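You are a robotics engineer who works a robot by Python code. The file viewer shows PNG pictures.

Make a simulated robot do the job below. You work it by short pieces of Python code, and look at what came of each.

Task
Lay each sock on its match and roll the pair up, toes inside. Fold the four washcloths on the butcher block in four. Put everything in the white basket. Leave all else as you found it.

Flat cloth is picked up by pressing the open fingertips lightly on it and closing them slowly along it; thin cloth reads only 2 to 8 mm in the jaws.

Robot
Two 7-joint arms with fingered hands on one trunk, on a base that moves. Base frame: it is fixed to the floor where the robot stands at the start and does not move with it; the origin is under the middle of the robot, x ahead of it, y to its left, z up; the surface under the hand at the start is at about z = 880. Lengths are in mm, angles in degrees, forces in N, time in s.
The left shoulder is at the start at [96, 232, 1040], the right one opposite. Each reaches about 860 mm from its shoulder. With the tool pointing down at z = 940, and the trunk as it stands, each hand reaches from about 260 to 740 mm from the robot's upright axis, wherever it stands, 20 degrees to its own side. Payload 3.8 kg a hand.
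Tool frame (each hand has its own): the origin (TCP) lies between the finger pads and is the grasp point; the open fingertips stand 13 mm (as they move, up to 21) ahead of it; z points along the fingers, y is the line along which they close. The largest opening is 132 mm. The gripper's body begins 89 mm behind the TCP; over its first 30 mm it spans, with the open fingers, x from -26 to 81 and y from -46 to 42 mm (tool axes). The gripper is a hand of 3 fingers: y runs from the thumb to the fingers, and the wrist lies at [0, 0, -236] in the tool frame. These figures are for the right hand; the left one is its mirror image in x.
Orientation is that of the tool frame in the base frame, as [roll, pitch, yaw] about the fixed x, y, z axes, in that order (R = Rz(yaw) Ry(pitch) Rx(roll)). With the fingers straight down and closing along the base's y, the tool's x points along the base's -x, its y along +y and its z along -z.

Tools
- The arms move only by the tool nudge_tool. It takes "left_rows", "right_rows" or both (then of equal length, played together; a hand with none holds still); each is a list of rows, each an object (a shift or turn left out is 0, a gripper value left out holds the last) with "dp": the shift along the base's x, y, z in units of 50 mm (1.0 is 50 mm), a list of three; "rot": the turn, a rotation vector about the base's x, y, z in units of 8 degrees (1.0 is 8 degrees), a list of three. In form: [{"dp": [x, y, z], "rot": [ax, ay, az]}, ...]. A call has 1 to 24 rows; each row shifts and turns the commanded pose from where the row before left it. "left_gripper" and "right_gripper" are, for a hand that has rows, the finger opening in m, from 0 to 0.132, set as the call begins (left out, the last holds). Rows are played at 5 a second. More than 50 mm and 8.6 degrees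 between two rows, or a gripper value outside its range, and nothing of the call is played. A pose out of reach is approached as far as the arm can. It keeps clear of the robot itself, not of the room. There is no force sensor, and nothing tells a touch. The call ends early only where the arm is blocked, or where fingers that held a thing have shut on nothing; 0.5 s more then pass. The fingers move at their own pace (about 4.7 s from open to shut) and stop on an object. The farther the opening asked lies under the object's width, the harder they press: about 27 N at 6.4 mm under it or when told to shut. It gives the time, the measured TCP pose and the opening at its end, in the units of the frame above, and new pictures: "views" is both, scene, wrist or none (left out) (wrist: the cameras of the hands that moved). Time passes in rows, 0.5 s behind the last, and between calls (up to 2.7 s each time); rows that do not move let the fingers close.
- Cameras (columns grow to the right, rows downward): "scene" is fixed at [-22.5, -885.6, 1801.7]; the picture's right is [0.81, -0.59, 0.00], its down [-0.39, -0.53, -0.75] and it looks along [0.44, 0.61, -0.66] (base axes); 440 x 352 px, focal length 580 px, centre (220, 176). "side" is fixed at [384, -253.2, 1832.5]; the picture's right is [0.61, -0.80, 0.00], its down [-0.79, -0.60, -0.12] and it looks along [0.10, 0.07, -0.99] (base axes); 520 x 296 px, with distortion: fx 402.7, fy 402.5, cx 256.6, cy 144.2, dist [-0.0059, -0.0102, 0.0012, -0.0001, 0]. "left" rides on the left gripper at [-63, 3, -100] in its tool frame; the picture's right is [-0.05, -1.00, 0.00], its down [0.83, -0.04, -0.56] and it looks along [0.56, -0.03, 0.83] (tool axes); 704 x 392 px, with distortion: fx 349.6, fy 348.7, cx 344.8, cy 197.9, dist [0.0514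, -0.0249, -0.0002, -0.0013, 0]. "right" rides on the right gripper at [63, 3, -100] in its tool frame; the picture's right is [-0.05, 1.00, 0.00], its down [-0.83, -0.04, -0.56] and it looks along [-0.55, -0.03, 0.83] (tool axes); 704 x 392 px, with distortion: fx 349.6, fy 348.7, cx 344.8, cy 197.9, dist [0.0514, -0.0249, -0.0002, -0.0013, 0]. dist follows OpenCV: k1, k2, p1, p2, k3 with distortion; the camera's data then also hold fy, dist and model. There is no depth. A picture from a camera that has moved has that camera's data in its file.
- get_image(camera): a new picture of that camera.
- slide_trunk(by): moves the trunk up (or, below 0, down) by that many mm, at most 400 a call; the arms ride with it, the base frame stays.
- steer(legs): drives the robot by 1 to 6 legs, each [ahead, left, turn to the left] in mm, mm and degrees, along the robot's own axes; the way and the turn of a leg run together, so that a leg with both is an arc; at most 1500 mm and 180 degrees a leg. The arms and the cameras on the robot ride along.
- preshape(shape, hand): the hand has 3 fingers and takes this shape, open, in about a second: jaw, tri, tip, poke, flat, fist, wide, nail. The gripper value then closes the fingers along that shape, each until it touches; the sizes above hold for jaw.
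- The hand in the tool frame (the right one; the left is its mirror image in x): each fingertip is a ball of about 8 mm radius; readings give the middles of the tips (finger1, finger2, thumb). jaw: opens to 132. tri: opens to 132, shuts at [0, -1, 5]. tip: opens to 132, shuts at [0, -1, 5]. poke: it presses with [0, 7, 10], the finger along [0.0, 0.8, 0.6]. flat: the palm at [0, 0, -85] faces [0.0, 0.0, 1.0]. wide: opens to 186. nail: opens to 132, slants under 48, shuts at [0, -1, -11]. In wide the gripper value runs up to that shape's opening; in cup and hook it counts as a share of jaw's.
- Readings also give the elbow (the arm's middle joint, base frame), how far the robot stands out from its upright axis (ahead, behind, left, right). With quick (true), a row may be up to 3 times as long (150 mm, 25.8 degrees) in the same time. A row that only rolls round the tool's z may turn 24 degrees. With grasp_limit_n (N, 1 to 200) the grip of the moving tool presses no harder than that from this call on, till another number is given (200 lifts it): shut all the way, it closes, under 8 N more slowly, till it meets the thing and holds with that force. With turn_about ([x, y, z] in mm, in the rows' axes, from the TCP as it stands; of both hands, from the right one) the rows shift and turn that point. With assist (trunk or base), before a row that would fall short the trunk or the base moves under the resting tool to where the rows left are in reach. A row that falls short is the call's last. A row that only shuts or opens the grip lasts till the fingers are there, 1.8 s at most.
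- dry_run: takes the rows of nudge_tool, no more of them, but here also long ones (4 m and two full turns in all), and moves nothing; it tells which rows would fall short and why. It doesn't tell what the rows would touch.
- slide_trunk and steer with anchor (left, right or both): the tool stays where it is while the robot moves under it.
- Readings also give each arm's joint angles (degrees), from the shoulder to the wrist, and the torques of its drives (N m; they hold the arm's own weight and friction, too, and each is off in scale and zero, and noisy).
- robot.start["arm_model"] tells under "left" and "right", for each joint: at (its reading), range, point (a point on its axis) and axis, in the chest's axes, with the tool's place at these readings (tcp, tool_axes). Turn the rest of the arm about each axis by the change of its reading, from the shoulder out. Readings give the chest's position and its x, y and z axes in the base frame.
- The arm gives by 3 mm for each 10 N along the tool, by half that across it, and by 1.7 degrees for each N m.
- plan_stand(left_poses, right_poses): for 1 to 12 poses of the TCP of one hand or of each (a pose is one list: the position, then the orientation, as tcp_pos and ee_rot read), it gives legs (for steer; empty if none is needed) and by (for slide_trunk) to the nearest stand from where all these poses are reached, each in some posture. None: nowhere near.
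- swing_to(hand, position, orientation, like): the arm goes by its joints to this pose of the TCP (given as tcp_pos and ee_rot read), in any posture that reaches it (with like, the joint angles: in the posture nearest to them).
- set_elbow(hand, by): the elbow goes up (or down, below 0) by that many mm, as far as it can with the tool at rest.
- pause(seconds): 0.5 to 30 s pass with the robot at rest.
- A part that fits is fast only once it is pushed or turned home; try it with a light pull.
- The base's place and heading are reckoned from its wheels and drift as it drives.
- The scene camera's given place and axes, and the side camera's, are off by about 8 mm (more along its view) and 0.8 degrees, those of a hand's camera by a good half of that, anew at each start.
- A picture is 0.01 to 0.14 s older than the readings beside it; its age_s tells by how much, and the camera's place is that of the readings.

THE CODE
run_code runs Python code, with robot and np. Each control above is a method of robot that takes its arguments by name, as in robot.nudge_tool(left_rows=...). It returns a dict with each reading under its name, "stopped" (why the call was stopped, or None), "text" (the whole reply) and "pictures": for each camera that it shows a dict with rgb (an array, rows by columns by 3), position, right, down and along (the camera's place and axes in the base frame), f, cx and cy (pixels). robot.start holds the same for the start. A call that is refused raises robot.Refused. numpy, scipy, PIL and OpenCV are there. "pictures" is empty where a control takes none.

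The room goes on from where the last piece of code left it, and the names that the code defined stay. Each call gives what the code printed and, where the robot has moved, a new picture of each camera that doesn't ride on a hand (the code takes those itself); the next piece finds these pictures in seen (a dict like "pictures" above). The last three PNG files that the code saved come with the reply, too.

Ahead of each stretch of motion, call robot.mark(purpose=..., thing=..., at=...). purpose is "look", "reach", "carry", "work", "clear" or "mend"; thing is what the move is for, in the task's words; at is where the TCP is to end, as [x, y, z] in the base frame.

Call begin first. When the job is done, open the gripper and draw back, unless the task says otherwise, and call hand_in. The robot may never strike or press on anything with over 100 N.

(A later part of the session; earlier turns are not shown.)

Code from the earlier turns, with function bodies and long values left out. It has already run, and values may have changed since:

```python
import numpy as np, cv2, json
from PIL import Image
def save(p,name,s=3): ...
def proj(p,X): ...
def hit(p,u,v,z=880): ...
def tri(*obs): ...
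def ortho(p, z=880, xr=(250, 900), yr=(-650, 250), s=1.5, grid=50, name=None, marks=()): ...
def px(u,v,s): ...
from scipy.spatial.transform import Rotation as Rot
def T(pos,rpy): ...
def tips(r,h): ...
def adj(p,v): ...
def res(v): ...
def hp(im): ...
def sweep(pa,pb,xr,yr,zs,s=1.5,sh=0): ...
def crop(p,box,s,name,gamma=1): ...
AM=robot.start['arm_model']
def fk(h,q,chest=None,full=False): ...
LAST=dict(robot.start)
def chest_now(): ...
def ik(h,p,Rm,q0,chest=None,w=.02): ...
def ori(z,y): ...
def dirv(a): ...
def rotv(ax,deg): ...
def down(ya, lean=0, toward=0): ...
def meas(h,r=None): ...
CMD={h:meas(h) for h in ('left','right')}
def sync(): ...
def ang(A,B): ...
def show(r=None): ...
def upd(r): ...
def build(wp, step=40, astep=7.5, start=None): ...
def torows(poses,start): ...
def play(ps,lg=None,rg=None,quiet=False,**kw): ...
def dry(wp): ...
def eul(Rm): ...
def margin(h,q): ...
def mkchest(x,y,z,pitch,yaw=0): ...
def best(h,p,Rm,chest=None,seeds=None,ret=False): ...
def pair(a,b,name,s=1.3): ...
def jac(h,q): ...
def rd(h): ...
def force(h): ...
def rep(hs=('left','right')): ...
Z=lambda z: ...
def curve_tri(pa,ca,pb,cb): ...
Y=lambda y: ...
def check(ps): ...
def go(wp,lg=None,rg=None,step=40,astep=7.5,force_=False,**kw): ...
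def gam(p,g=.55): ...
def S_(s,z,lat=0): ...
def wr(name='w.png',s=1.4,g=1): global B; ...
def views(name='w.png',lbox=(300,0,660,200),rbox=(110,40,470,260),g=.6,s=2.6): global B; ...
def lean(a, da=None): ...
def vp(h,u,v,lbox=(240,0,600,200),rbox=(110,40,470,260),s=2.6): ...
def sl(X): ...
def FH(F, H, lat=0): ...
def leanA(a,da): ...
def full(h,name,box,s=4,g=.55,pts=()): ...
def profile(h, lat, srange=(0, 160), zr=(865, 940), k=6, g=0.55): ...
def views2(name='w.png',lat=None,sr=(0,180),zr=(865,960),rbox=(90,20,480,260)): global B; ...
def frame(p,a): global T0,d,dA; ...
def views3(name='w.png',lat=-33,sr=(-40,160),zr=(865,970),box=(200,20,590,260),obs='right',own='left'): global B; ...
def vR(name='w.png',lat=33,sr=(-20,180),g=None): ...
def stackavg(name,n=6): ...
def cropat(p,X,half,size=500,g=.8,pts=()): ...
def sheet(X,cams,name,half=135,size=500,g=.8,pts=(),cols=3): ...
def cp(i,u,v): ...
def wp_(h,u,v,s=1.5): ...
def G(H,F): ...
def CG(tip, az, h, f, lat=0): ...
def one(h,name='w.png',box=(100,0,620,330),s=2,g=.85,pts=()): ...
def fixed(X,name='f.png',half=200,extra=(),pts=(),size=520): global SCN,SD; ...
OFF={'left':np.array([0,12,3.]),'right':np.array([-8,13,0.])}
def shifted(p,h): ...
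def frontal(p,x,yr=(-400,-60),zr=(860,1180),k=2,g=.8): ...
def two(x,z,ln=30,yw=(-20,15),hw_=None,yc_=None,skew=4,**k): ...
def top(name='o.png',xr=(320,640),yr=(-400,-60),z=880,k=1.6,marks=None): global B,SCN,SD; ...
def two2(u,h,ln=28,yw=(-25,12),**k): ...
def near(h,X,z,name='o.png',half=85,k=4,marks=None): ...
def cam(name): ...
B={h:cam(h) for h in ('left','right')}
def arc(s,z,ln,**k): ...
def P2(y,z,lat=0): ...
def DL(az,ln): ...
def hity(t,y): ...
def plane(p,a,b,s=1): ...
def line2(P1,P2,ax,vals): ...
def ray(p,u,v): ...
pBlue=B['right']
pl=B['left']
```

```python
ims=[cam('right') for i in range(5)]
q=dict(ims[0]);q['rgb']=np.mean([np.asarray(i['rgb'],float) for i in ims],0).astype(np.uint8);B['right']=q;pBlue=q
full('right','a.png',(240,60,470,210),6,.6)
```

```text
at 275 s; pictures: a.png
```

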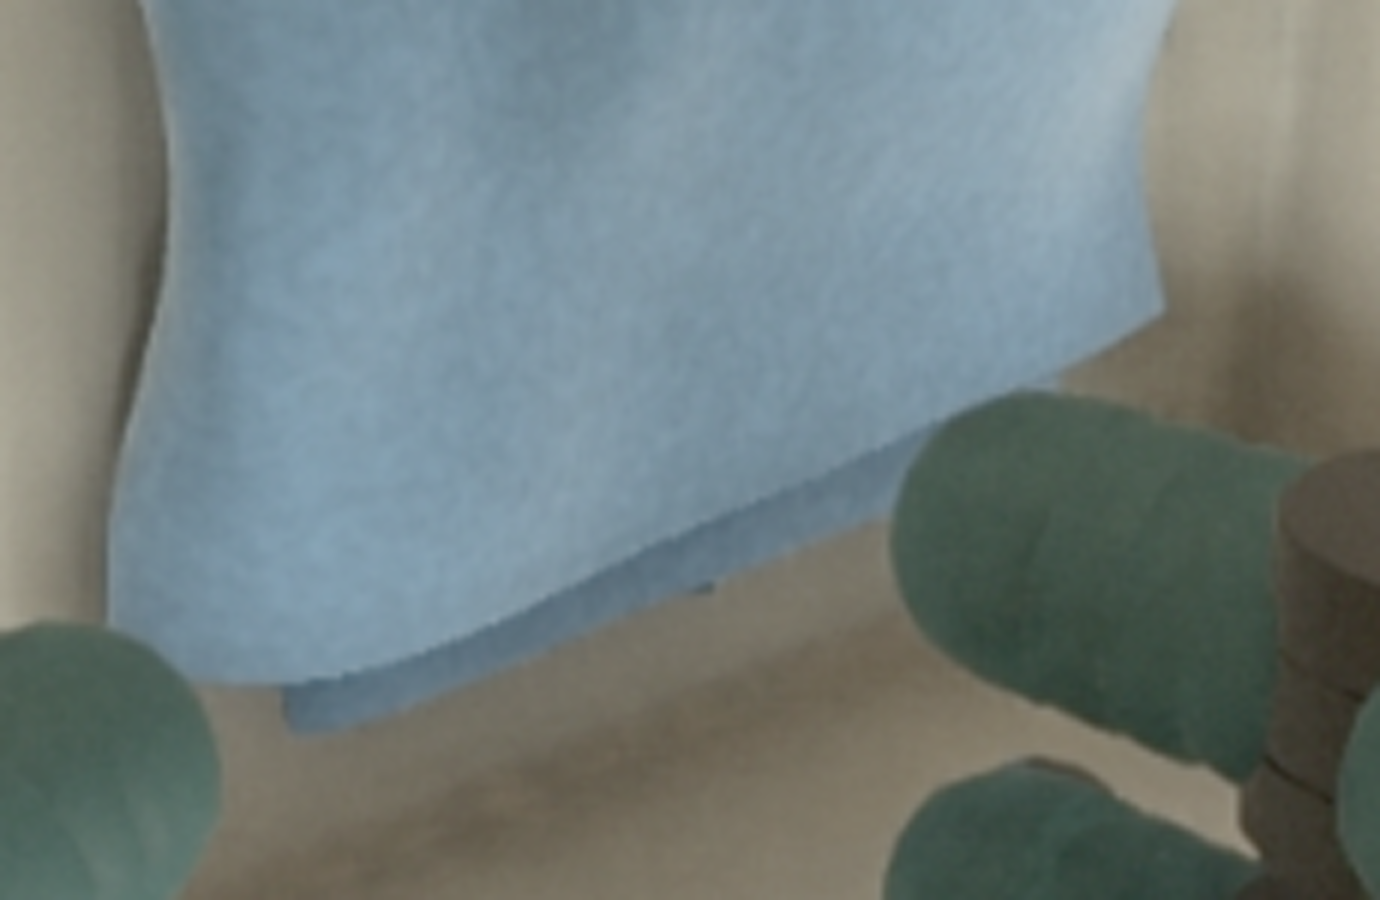

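```python
for p_,R_ in [((572,-745,975),down(83,15,-97)),((570,-760,895),down(83,14,-97)),((560,-830,1010),down(83,45,-97)),((570,-755,912),down(83,45,-97))]:
    best('right',p_,R_,seeds=[[130,60,-100,70,-95,95,110]])
print(AM['right']['range'])
```

```text
right [ 572. -745.  975.] q [ 142.   80. -106.   57.  -83.  100.   99.] minmargin 15.0 err 0.0 elbow [ 284. -680. 1156.]
right [ 570. -760.  895.] q [ 130.   83. -101.   63.  -85.   92.  102.] minmargin 23.0 err 0.0 elbow [ 278. -701. 1120.]
right [ 560. -830. 1010.] q [ 142.   80. -111.   63. -110.  102.  100.] minmargin 13.0 err 0.0 elbow [ 283. -681. 1156.]
right [ 570. -755.  912.] q [ 136.   75. -114.   75. -104.   99.  119.] minmargin 16.0 err 0.0 elbow [ 307. -667. 1136.]
[[-66.0, 170.0], [-23.0, 147.0], [-147.0, 147.0], [2.0, 144.0], [-164.0, 164.0], [-115.0, 115.0], [-172.0, 172.0]]
at 275 s; pictures: none, as the robot has not moved
```

```python
robot.mark(purpose='mend',thing='blue washcloth',at=[574,-745,965])
R0=CMD['right'][1]
def rollz(R_,a): return R_@Rot.from_euler('z',a,degrees=True).as_matrix()
print(ang(rollz(R0,180),down(83,36,-97)))
try:
    go([{'right':((573,-722,1012),rollz(R0,90)),'astep':22.6},{'right':((574,-730,1012),rollz(R0,180)),'astep':22.6},{'right':((574,-745,965),down(83,15,-97))}])
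except robot.Refused as e: print('refused',e)
one('right','w.png',(0,0,704,392),1.8,.7)
```

```text
1.5165071159725408e-14
refused row 5 steps farther than a row can; nothing moved
at 275 s; pictures: scene, side, w.png
```

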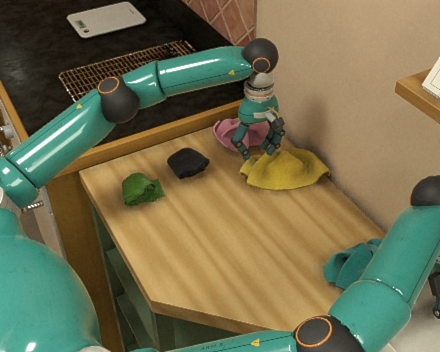

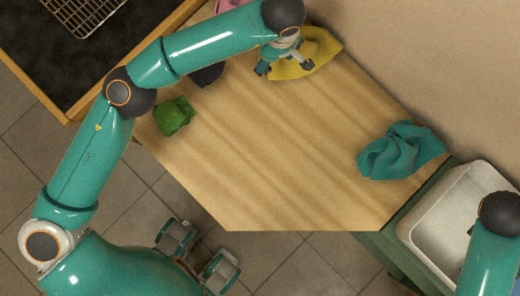

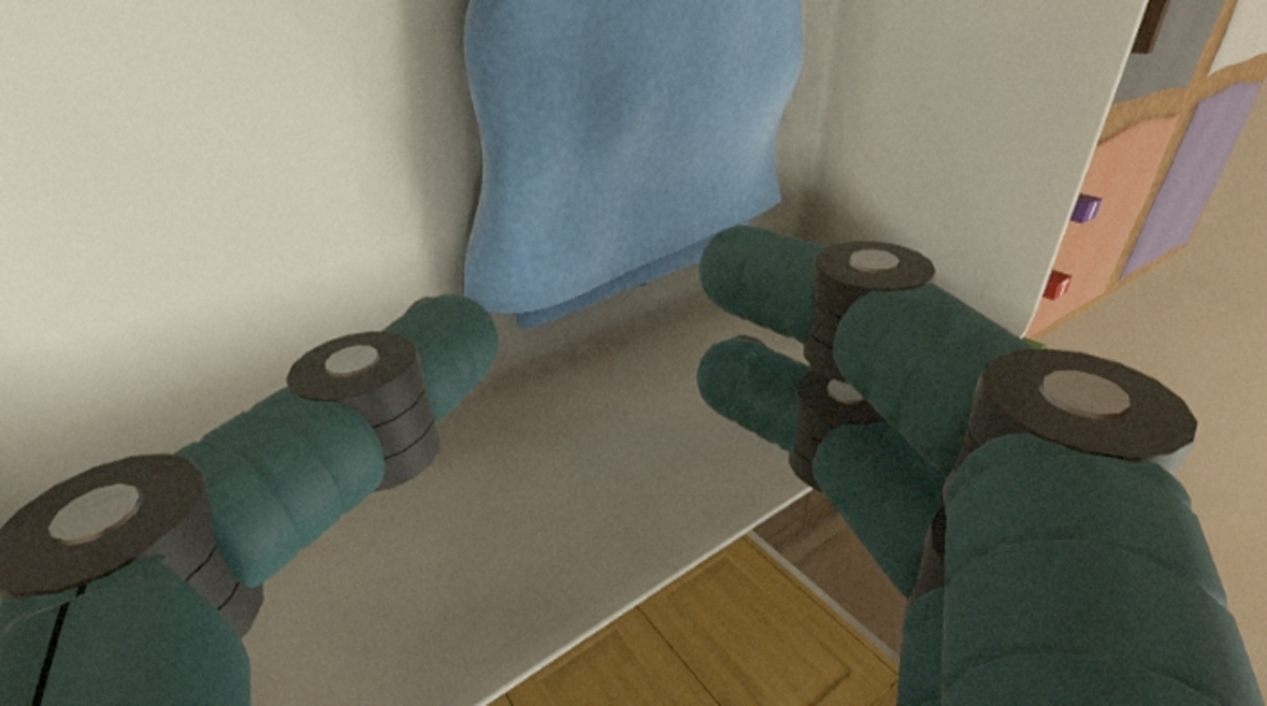

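```python
robot.mark(purpose='mend',thing='blue washcloth',at=[574,-745,965])
go([{'right':((573,-725,1005),down(173,28,-97))},{'right':((574,-738,990),down(95,18,-97))},{'right':((574,-745,965),down(83,15,-97)),'n':2}],astep=16,quick=True)
one('right','w.png',(0,0,704,392),1.8,.7)
```

```text
t 278.5 stopped: None base [-17.0, -228.2, 0.1] chest [35.1, -225.2, 1024.0]
  left [ 639.3 -113.3  975.1] err [-0.7 -0.3  0.1] 0.1 open 36.4 q [136, 39, -80, 44, -78, 104, -152] tq [18.13, 3.94, 3.39, -1.05]
  right [ 574.2 -743.7  966.5] err [0.2 1.3 1.5] 0.1 open 36.4 q [138, 80, -102, 58, -85, 100, 100] tq [10.61, -0.69, 6.88, -2.35]
at 278 s; pictures: scene, side, w.png
```

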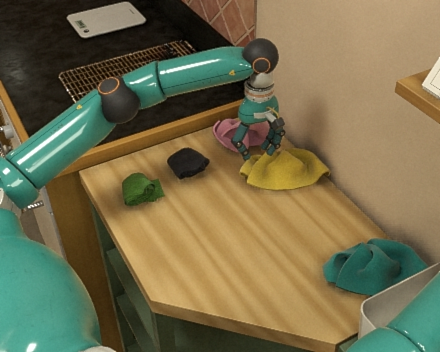

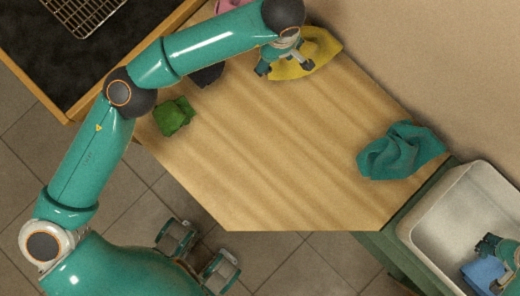

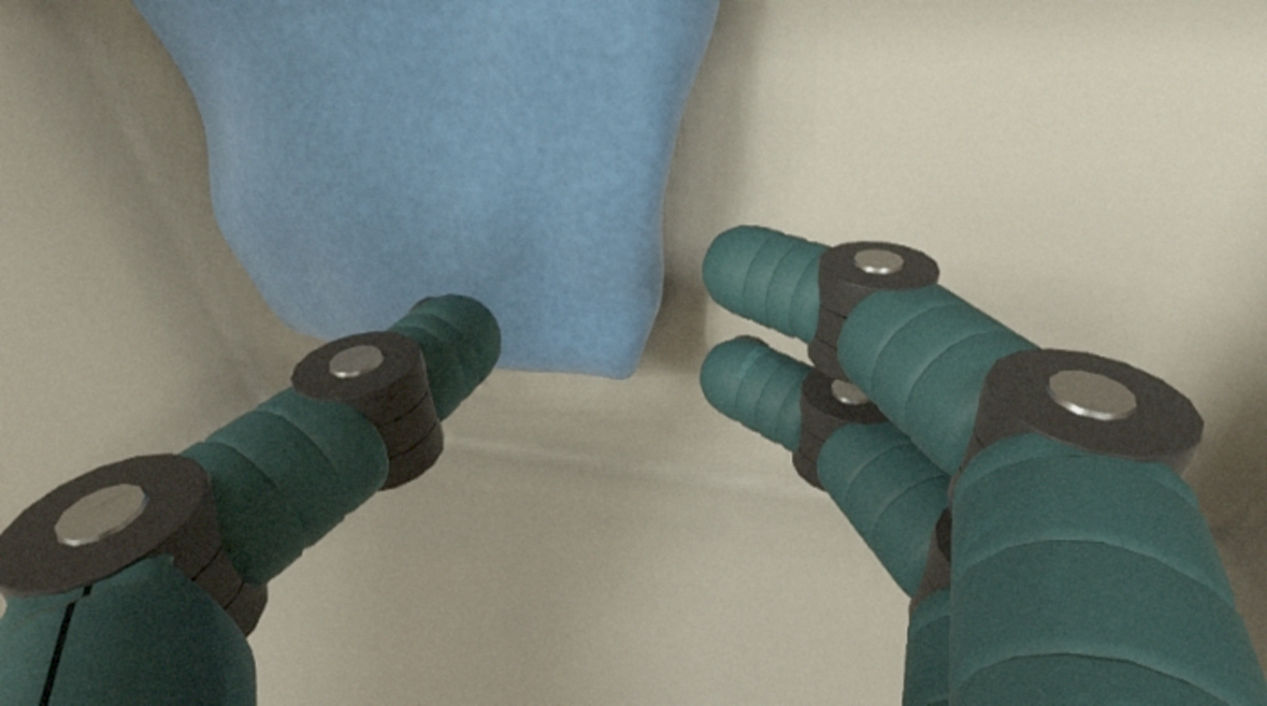

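```python
pC=B['right'];SD=stackavg('side',4)
rows=[]
for z in (890,905):
    rows.append(np.hstack([ortho(gam(q,.75),z,(460,700),(-940,-700),2.2,grid=20) for q in (pBlue,pC,dict(SD,position=SD['position']+OFF['right']))]))
Image.fromarray(np.vstack(rows)).save('a.png')
```

```text
at 278 s; pictures: a.png
```

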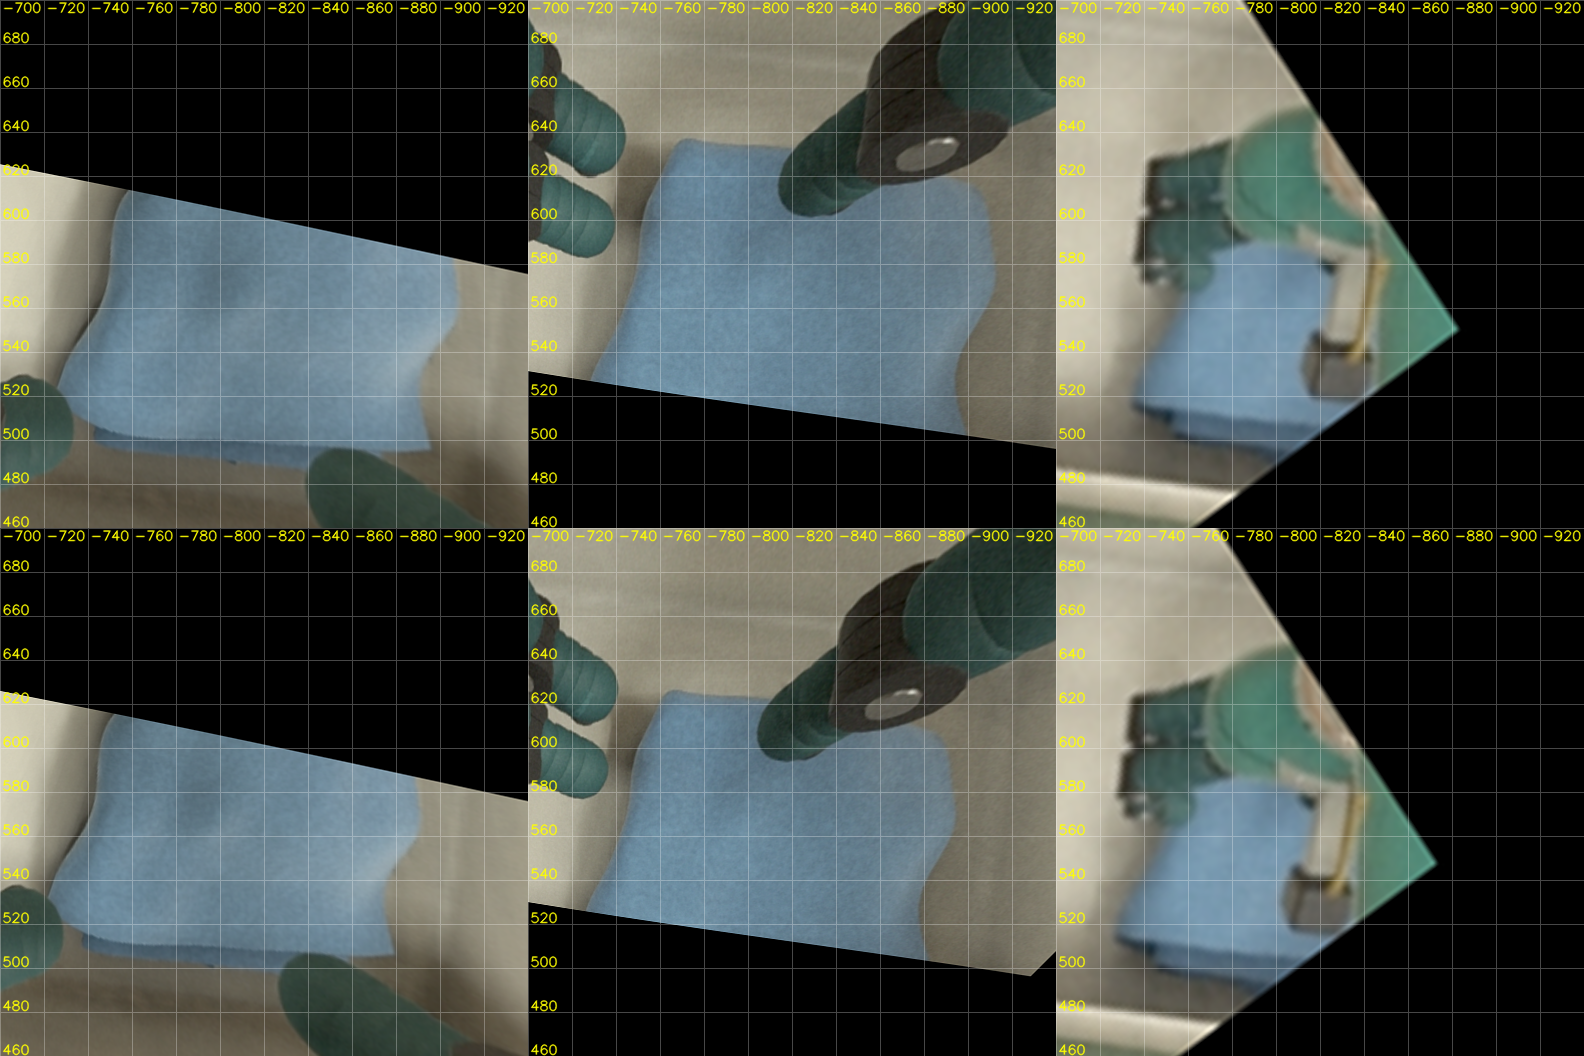

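```python
(pg,Rg),op=CG((572,-745),81,(-39,900),(12,889));print(pg,op)
robot.mark(purpose='mend',thing='blue washcloth',at=list(pg))
go([{'right':(pg+Z(22),Rg),'n':2},{'right':(pg,Rg),'n':3}])
print(tips(LAST,'right').round(1))
one('right','w.png',(0,0,704,392),1.8,.7)
```

```text
[ 570.1894731  -756.43121697  898.68800683] 36.17278984298227
t 279.9 stopped: None base [-17.0, -228.2, 0.1] chest [34.9, -225.1, 1024.1]
  left [ 639.2 -113.1  975.3] err [-0.8 -0.1  0.3] 0.1 open 36.4 q [136, 39, -80, 44, -78, 104, -152] tq [17.74, 3.75, 3.41, -1.15]
  right [ 570.4 -756.2  901.1] err [0.2 0.2 2.4] 0.3 open 36.4 q [131, 83, -101, 62, -83, 93, 103] tq [9.4, 0.97, 6.6, -1.61]
[[ 562.4 -730.7  890.4]
 [ 585.4 -734.   890.4]
 [ 566.5 -783.4  903.4]]
at 280 s; pictures: scene, side, w.png
```

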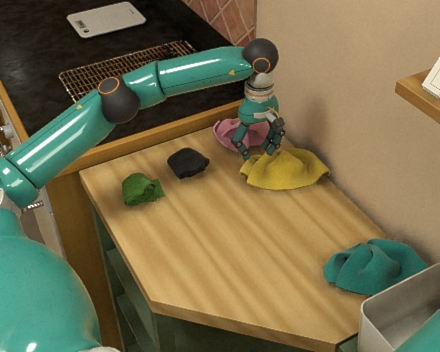

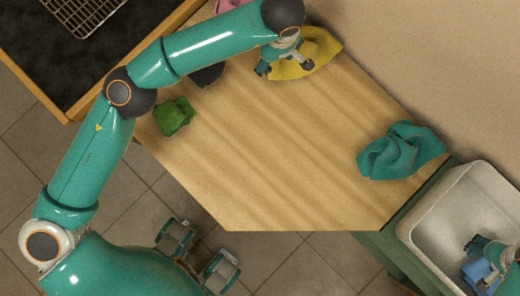

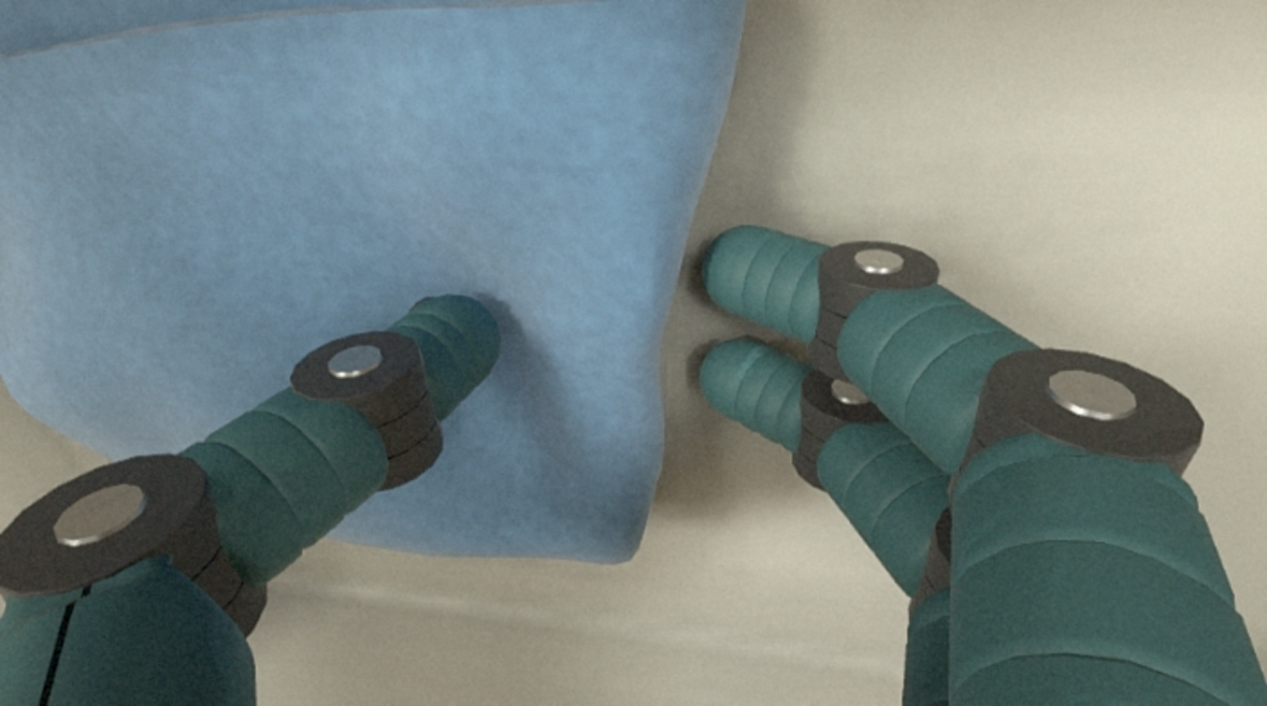

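```python
go([{'right':(pg+Z(1),Rg),'n':8}],rg=0,grasp_limit_n=20)
print(np.round(LAST['right_fingertips'],1),tips(LAST,'right').round(1))
one('right','w.png',(0,0,704,392),1.5,.7)
SD=stackavg('side',4);sheet((560,-760,900),[SD],'f.png',half=90,size=600,cols=1)
```

```text
t 283.7 stopped: None base [-17.0, -228.2, 0.1] chest [34.9, -225.0, 1024.0]
  left [ 639.2 -113.1  975.3] err [-0.8 -0.1  0.3] 0.1 open 36.4 q [136, 39, -80, 44, -78, 104, -152] tq [17.99, 3.83, 3.4, -0.96]
  right [ 570.5 -755.7  901.6] err [0.3 0.7 1.9] 0.4 open 6.1 q [131, 83, -101, 62, -83, 93, 103] tq [9.19, 0.75, 6.19, -2.14]
[[ 11.8   3.3   4.4]
 [-12.1   3.    4.4]
 [  0.1 -18.8   4. ]] [[ 559.2 -751.6  896.6]
 [ 582.8 -755.6  896.7]
 [ 567.5 -774.7  901.7]]
at 284 s; pictures: scene, side, w.png, f.png
```

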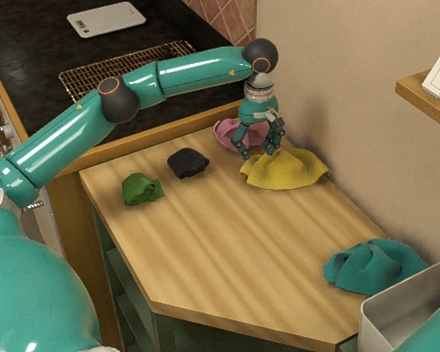

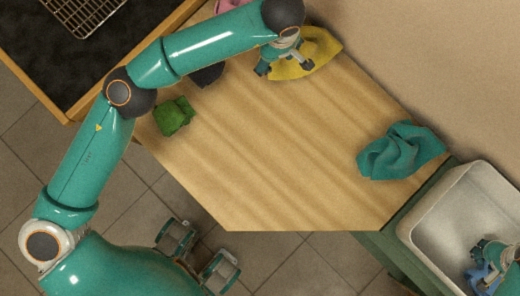

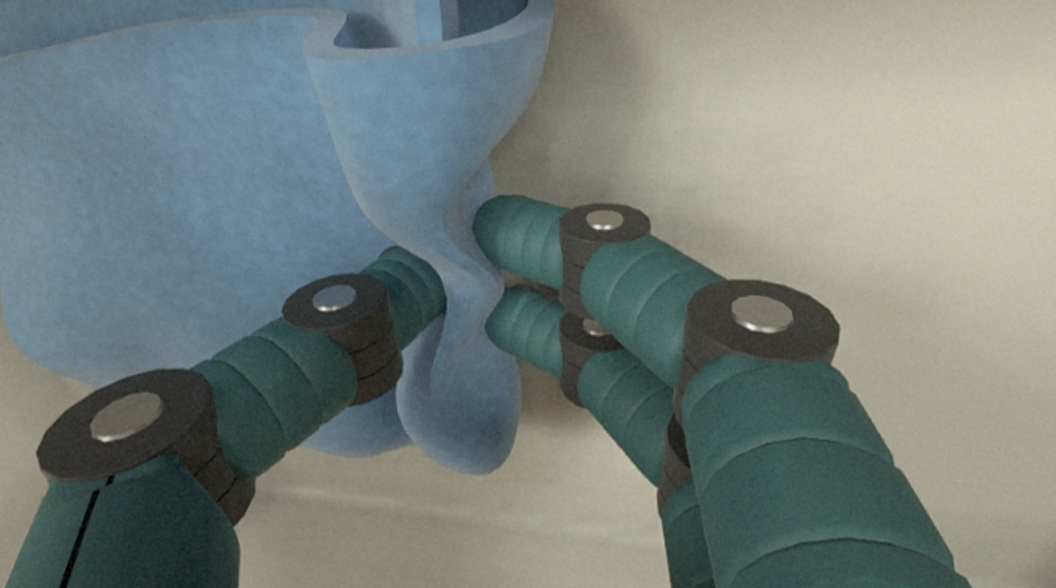

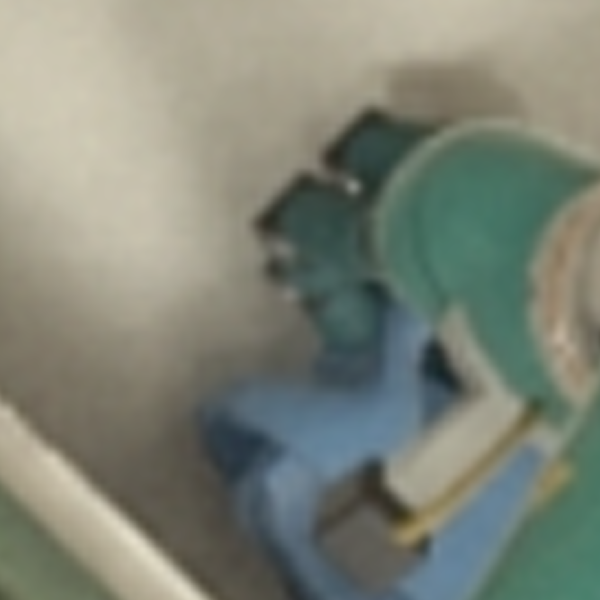

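```python
robot.mark(purpose='mend',thing='blue washcloth',at=[566,-790,1025])
go([{'right':((571,-760,930),down(82,14,-98)),'n':2},{'right':((569,-775,985),down(83,18,-97))},{'right':((566,-790,1025),down(83,25,-97))}],step=28)
print(np.round(LAST['right_fingertips'],1))
one('right','w.png',(0,0,704,392),1.8,.7)
SD=stackavg('side',4);sheet((560,-780,960),[SD],'f.png',half=120,size=600,cols=1)
```

```text
t 285.7 stopped: None base [-17.0, -228.2, 0.1] chest [35.0, -225.4, 1024.9]
  left [ 639.4 -113.5  975.1] err [-0.6 -0.5  0.1] 0.2 open 36.4 q [136, 39, -80, 44, -78, 104, -152] tq [17.99, 4.1, 3.46, -0.85]
  right [ 565.8 -789.7 1026.6] err [-0.2  0.3  1.6] 0.3 open 5.8 q [144, 78, -104, 50, -96, 105, 92] tq [10.39, -1.39, 6.01, -1.61]
[[ 12.2   2.4   4.1]
 [-12.1   3.    4.4]
 [  0.1 -18.8   4. ]]
at 288 s; pictures: scene, side, w.png, f.png
```

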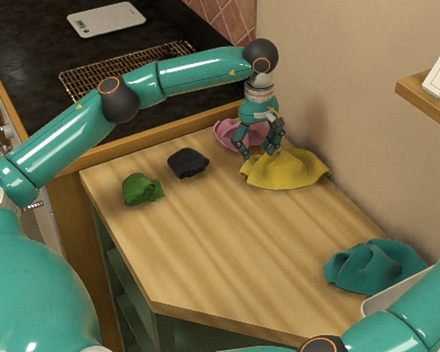

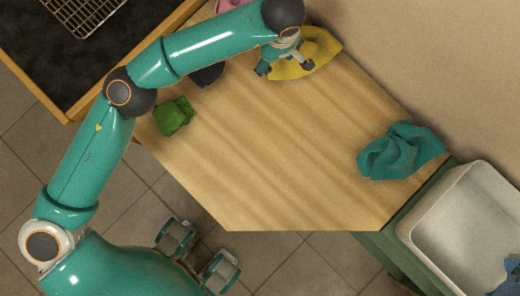

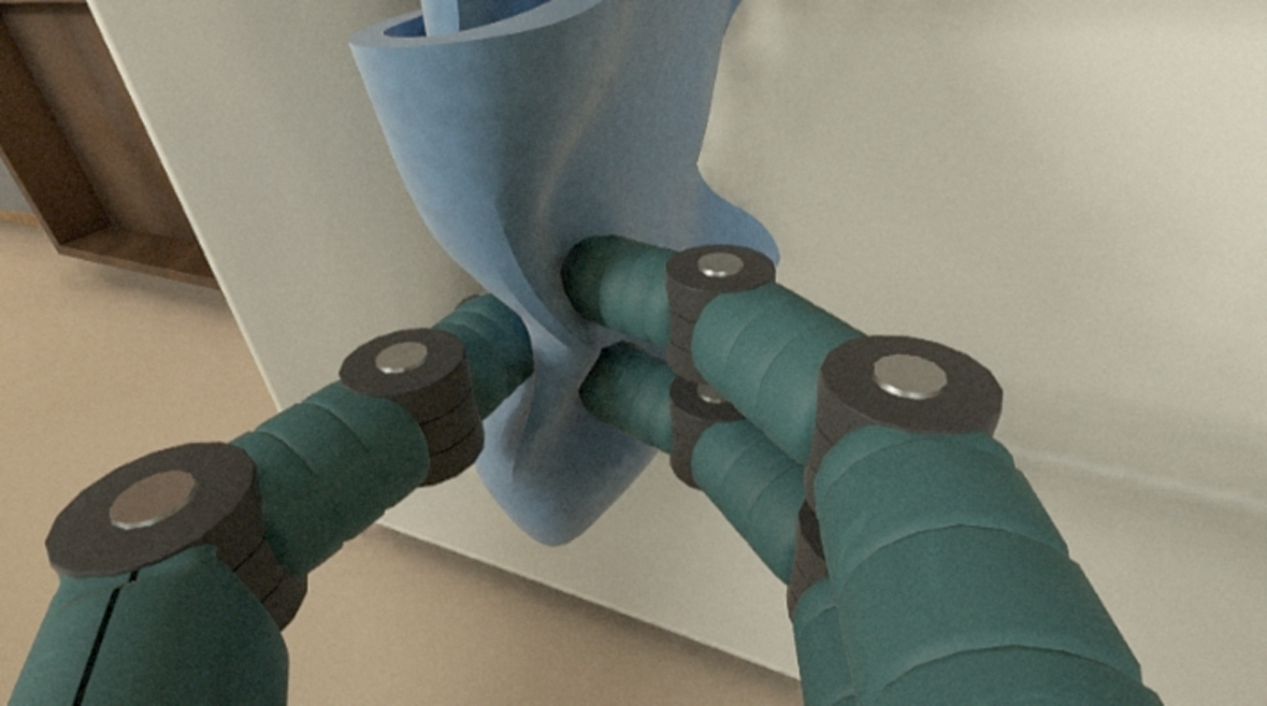

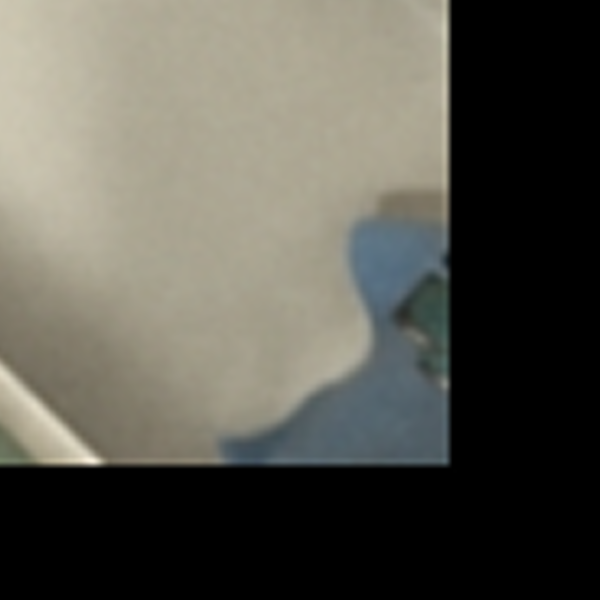

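```python
pD=B['right'];SDr=dict(SD,position=SD['position']+OFF['right'])
_,u,v=cp(0,352,225)
X,e=tri((pD,776/1.8,250/1.8),(SDr,u,v));print(X.round(),e)
_,u,v=cp(0,372,345)
X,e=tri((pD,698/1.8,165/1.8),(SDr,u,v));print(X.round(),e)
_,u,v=cp(0,218,440);print([hit(SDr,u,v,z).round() for z in (885,900,920)])
print(meas('right')[0])
```

```text
[ 587. -780.  937.] [1.7508945826973026, 1.7508945826969229]
[ 552. -791.  964.] [1.3308187500015942, 1.330818750001537]
[array([ 508., -814.,  885.]), array([ 506., -806.,  900.]), array([ 503., -794.,  920.])]
[ 565.8 -789.7 1026.6]
at 288 s; pictures: none, as the robot has not moved
```

```python
def DF(ln): return down(83,ln,-97)
robot.mark(purpose='mend',thing='blue washcloth',at=[571,-737,912])
go([{'right':((560,-850,1015),DF(46))},{'right':((558,-856,988),DF(49)),'n':2},{'right':((562,-820,950),DF(49)),'n':2},{'right':((567,-780,925),DF(47)),'n':2},{'right':((572,-737,912),DF(42)),'n':2}],step=35)
one('right','w.png',(0,0,704,392),1.5,.7)
SD=stackavg('side',4);sheet((560,-770,900),[SD],'f.png',half=110,size=600,cols=1)
```

```text
t 290.8 stopped: None base [-17.0, -228.2, 0.1] chest [35.0, -225.2, 1024.7]
  left [ 639.4 -113.3  975.1] err [-0.6 -0.3  0.1] 0.2 open 36.4 q [136, 39, -80, 44, -78, 104, -152] tq [17.85, 4.07, 3.49, -0.96]
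  right [ 572.  -736.5  913.4] err [0.  0.5 1.4] 0.2 open 5.4 q [135, 75, -110, 76, -103, 101, 119] tq [11.25, 0.63, 7.54, -3.34]
at 291 s; pictures: scene, side, w.png, f.png
```

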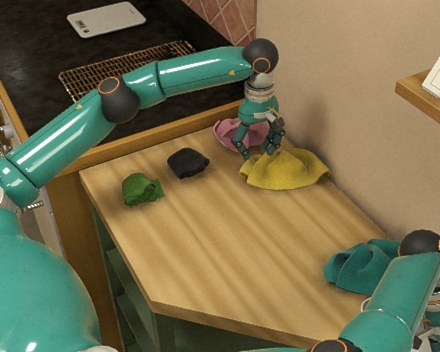

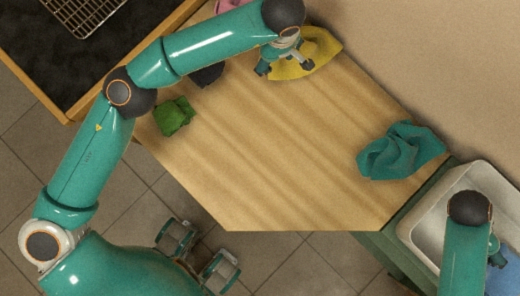

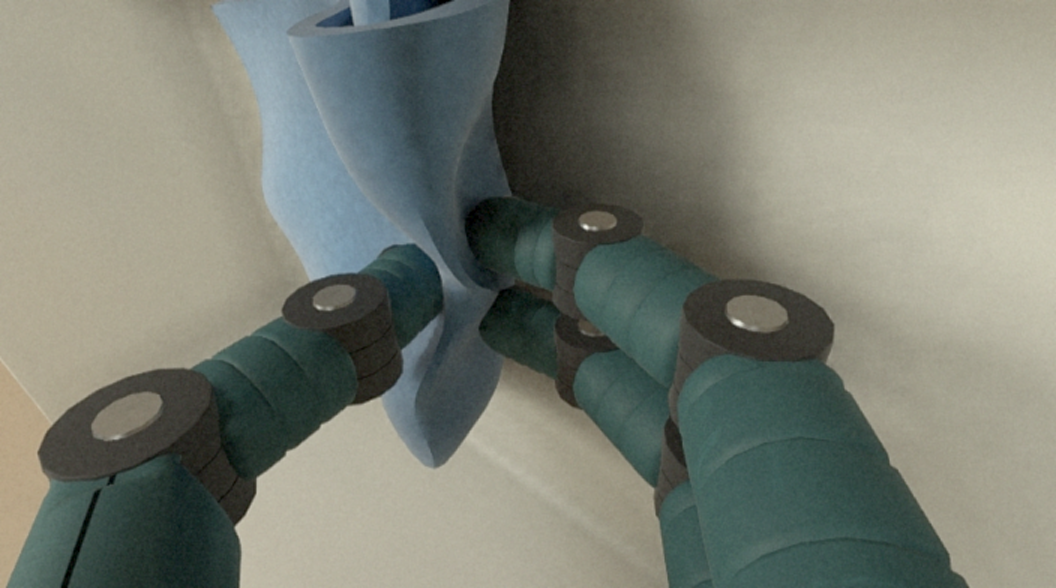

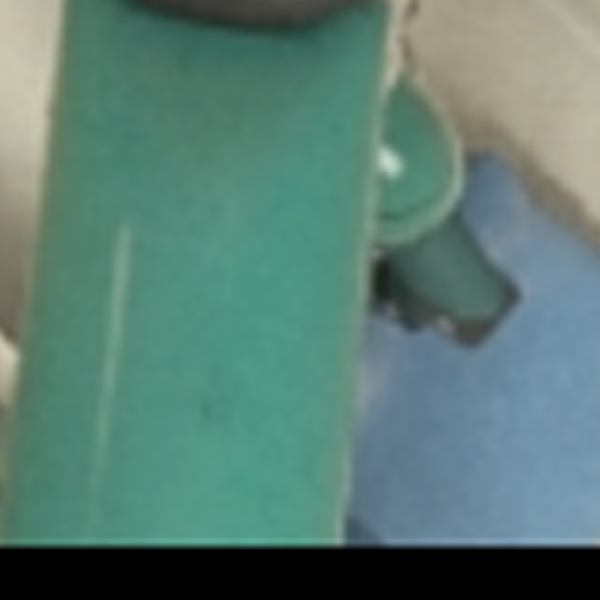

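```python
robot.mark(purpose='clear',thing='blue washcloth',at=[556,-712,1025])
go([{'right':((572,-737,911),None),'n':3},{'right':((572,-737,916),None),'n':4},{'right':((574,-708,930),DF(36)),'n':2},{'right':((572,-706,985),DF(30))},{'right':((552,-712,1028),DF(28))}],rg=36,grasp_limit_n=200)
one('right','w.png',(0,0,704,392),1.5,.7)
pE=B['right'];SD=stackavg('side',4)
Image.fromarray(np.hstack([ortho(gam(q,.75),902,(460,700),(-920,-680),2.6,grid=20) for q in (pE,dict(SD,position=SD['position']+OFF['right']))])).save('a.png')
```

```text
t 294.5 stopped: None base [-17.0, -228.2, 0.1] chest [35.1, -225.1, 1024.2]
  left [ 639.2 -113.3  975.3] err [-0.8 -0.3  0.3] 0.1 open 36.4 q [136, 39, -80, 44, -78, 104, -152] tq [17.72, 4.05, 3.54, -0.66]
  right [ 551.1 -711.9 1029.8] err [-0.9  0.1  1.8] 0.1 open 37.1 q [148, 79, -104, 69, -94, 111, 109] tq [10.53, -1.4, 7.17, -2.31]
at 294 s; pictures: scene, side, w.png, a.png
```

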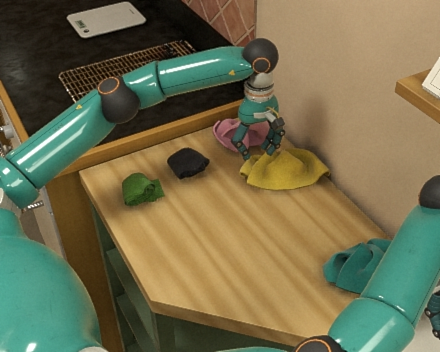

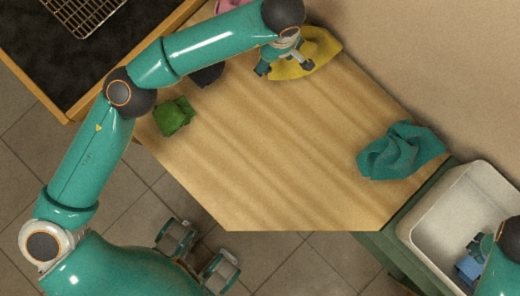

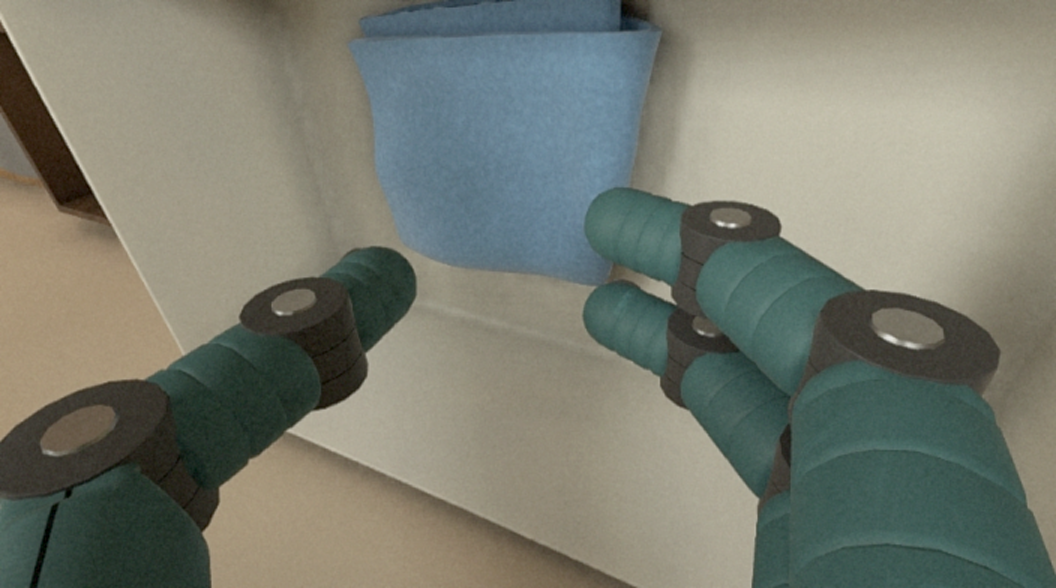

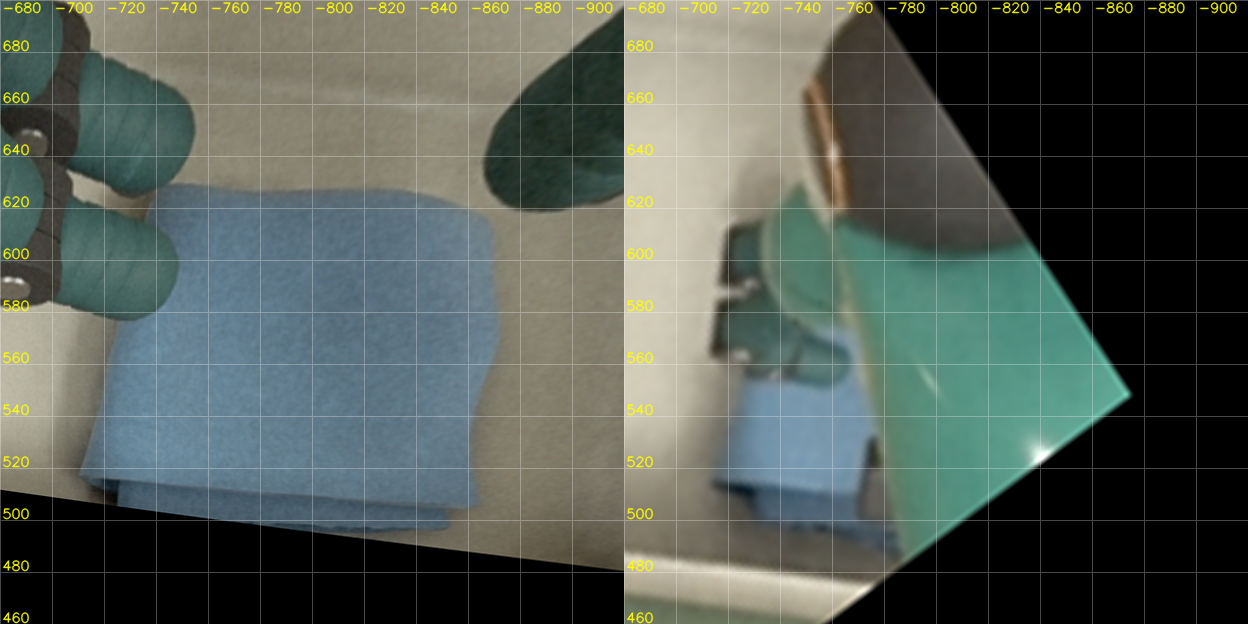

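```python
(pg,Rg),op=CG((574,-725),80,(-40,900),(12,889));print(pg,op)
robot.mark(purpose='mend',thing='blue washcloth',at=list(pg))
go([{'right':((572,-726,985),down(81,18,-99))},{'right':(pg+Z(22),Rg)},{'right':(pg,Rg),'n':2}],quiet=True)
print(tips(LAST,'right').round(1))
one('right','a.png',(0,0,704,392),1.3,.7)
go([{'right':(pg+Z(1),Rg),'n':8}],rg=0,grasp_limit_n=20)
print(np.round(LAST['right_fingertips'],1),tips(LAST,'right').round(1))
one('right','w.png',(0,0,704,392),1.3,.7)
```

```text
[ 571.90053508 -736.90665726  898.69561507] 37.15072906367324
[[ 563.3 -710.3  890.3]
 [ 588.2 -714.6  890.8]
 [ 567.  -763.4  902.3]]
t 299.8 stopped: None base [-17.0, -228.2, 0.1] chest [35.0, -225.1, 1024.2]
  left [ 639.1 -113.2  975.3] err [-0.9 -0.2  0.3] 0.1 open 36.4 q [136, 39, -80, 44, -78, 104, -152] tq [17.87, 3.77, 3.44, -0.91]
  right [ 571.8 -736.   901.3] err [-0.1  0.9  1.6] 0.3 open 6.1 q [131, 83, -100, 64, -83, 93, 107] tq [9.36, 0.49, 6.62, -1.79]
[[ 12.    3.6   5.7]
 [-12.    2.8   4.5]
 [ -0.1 -19.3   4.5]] [[ 560.4 -731.6  894.9]
 [ 584.  -736.3  896.4]
 [ 568.5 -755.5  900.9]]
at 300 s; pictures: scene, side, a.png, w.png
```

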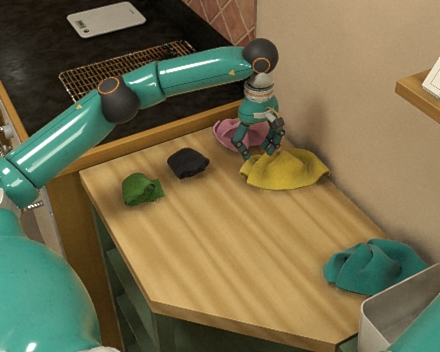

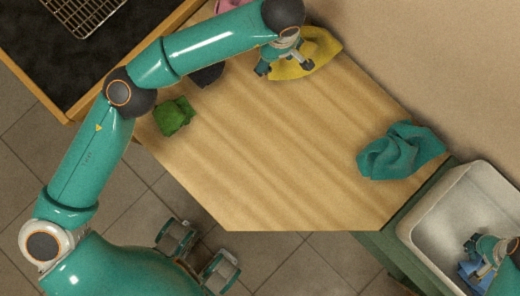

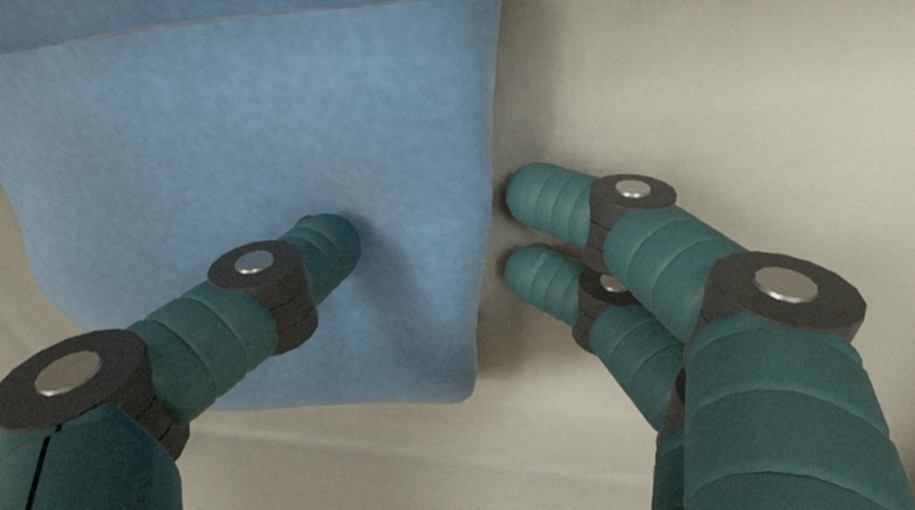

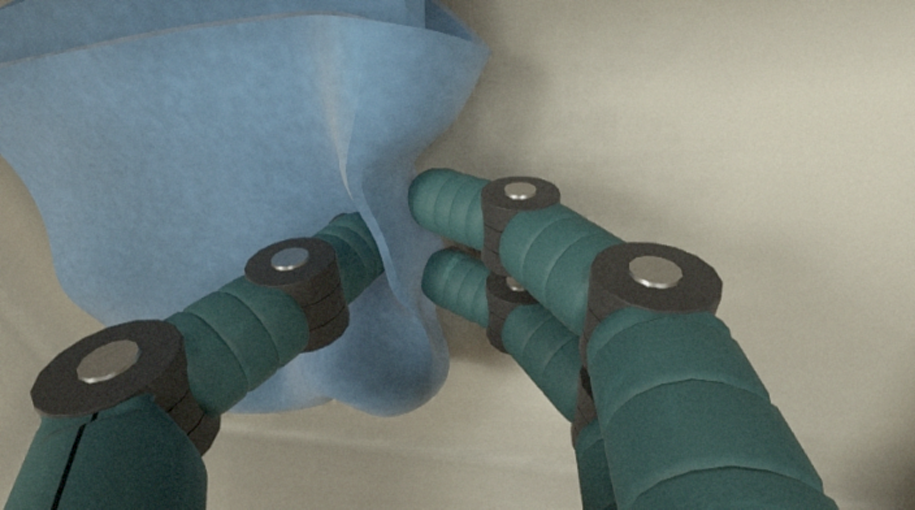

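```python
robot.mark(purpose='mend',thing='blue washcloth',at=[572,-752,914])
go([{'right':((572,-742,930),down(82,14,-98)),'n':2},{'right':((572,-755,985),down(85,16,-97)),'n':2},{'right':((572,-770,1035),down(105,22,-97)),'n':2},
    {'right':((570,-790,1040),down(180,30,-97))},{'right':((565,-830,1035),down(250,40,-97))},{'right':((562,-856,1020),DL(-97,44)),'n':2}],astep=13,quick=True,quiet=True)
one('right','a.png',(0,0,704,392),1.3,.7)
go([{'right':((560,-856,992),DL(-97,45)),'n':2},{'right':((563,-822,954),DL(-97,46)),'n':2},{'right':((568,-785,927),DL(-97,46)),'n':2},{'right':((572,-748,914),DL(-97,44)),'n':2}],step=35)
one('right','w.png',(0,0,704,392),1.3,.7)
```

```text
t 307.3 stopped: None base [-17.0, -228.2, 0.1] chest [34.8, -225.1, 1025.4]
  left [ 639.3 -113.4  975.2] err [-0.7 -0.4  0.2] 0.1 open 36.4 q [136, 39, -80, 44, -78, 104, -152] tq [17.86, 3.97, 3.64, -0.74]
  right [ 572.4 -747.7  915.2] err [0.4 0.3 1.2] 0.2 open 5.1 q [137, 74, -115, 75, -103, 99, -61] tq [11.09, 0.53, 7.34, -3.51]
at 307 s; pictures: scene, side, a.png, w.png
```

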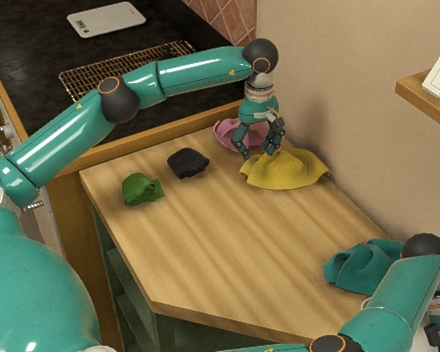

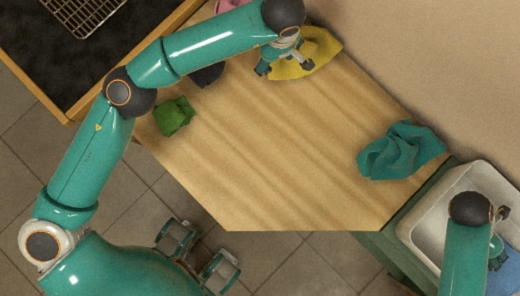

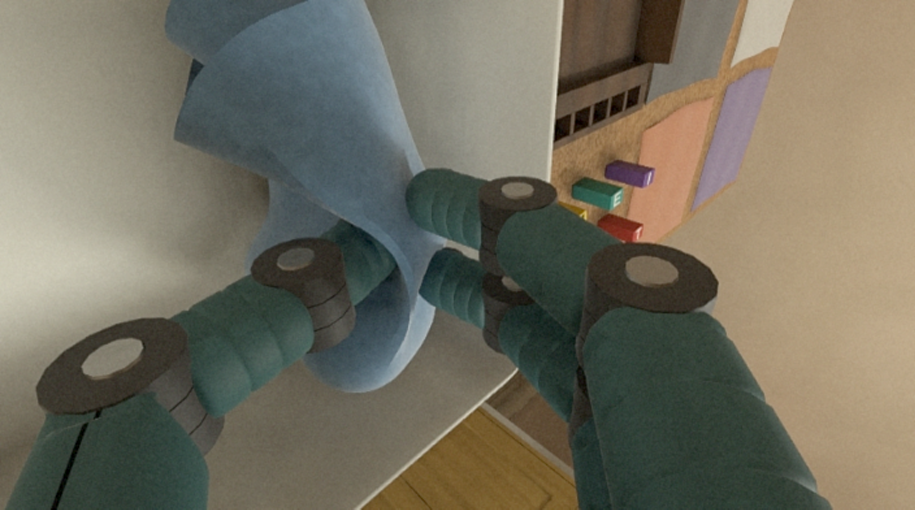

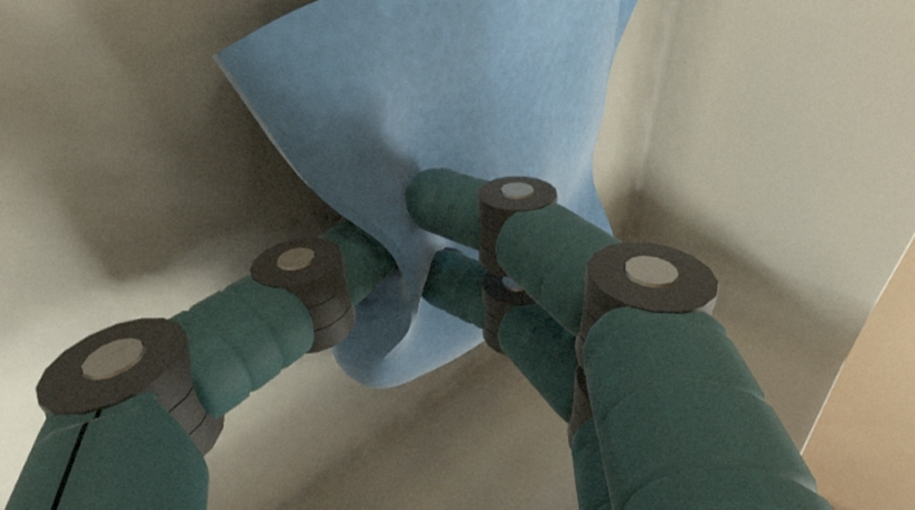

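```python
robot.mark(purpose='clear',thing='blue washcloth',at=[592,-708,1028])
go([{'right':((572,-748,912),None),'n':3},{'right':((572,-748,918),None),'n':4},{'right':((577,-712,934),DL(-97,38)),'n':2},{'right':((582,-706,985),DL(-97,30))},{'right':((592,-708,1028),DL(-97,28))}],rg=36,grasp_limit_n=200)
one('right','w.png',(0,0,704,392),1.5,.7)
pE=B['right'];SD=stackavg('side',4)
Image.fromarray(np.hstack([ortho(gam(q,.75),902,(460,700),(-920,-680),2.6,grid=20) for q in (pE,dict(SD,position=SD['position']+OFF['right']))])).save('a.png')
```

```text
t 310.9 stopped: None base [-17.0, -228.2, 0.1] chest [35.0, -225.0, 1024.9]
  left [ 639.4 -113.2  975.2] err [-0.6 -0.2  0.2] 0.1 open 36.4 q [136, 39, -80, 44, -78, 104, -152] tq [17.69, 4.02, 3.57, -1.07]
  right [ 591.8 -707.3 1029.4] err [-0.2  0.7  1.4] 0.3 open 37.7 q [146, 69, -109, 54, -91, 107, -78] tq [12.16, -0.5, 5.63, -2.55]
at 311 s; pictures: scene, side, w.png, a.png
```

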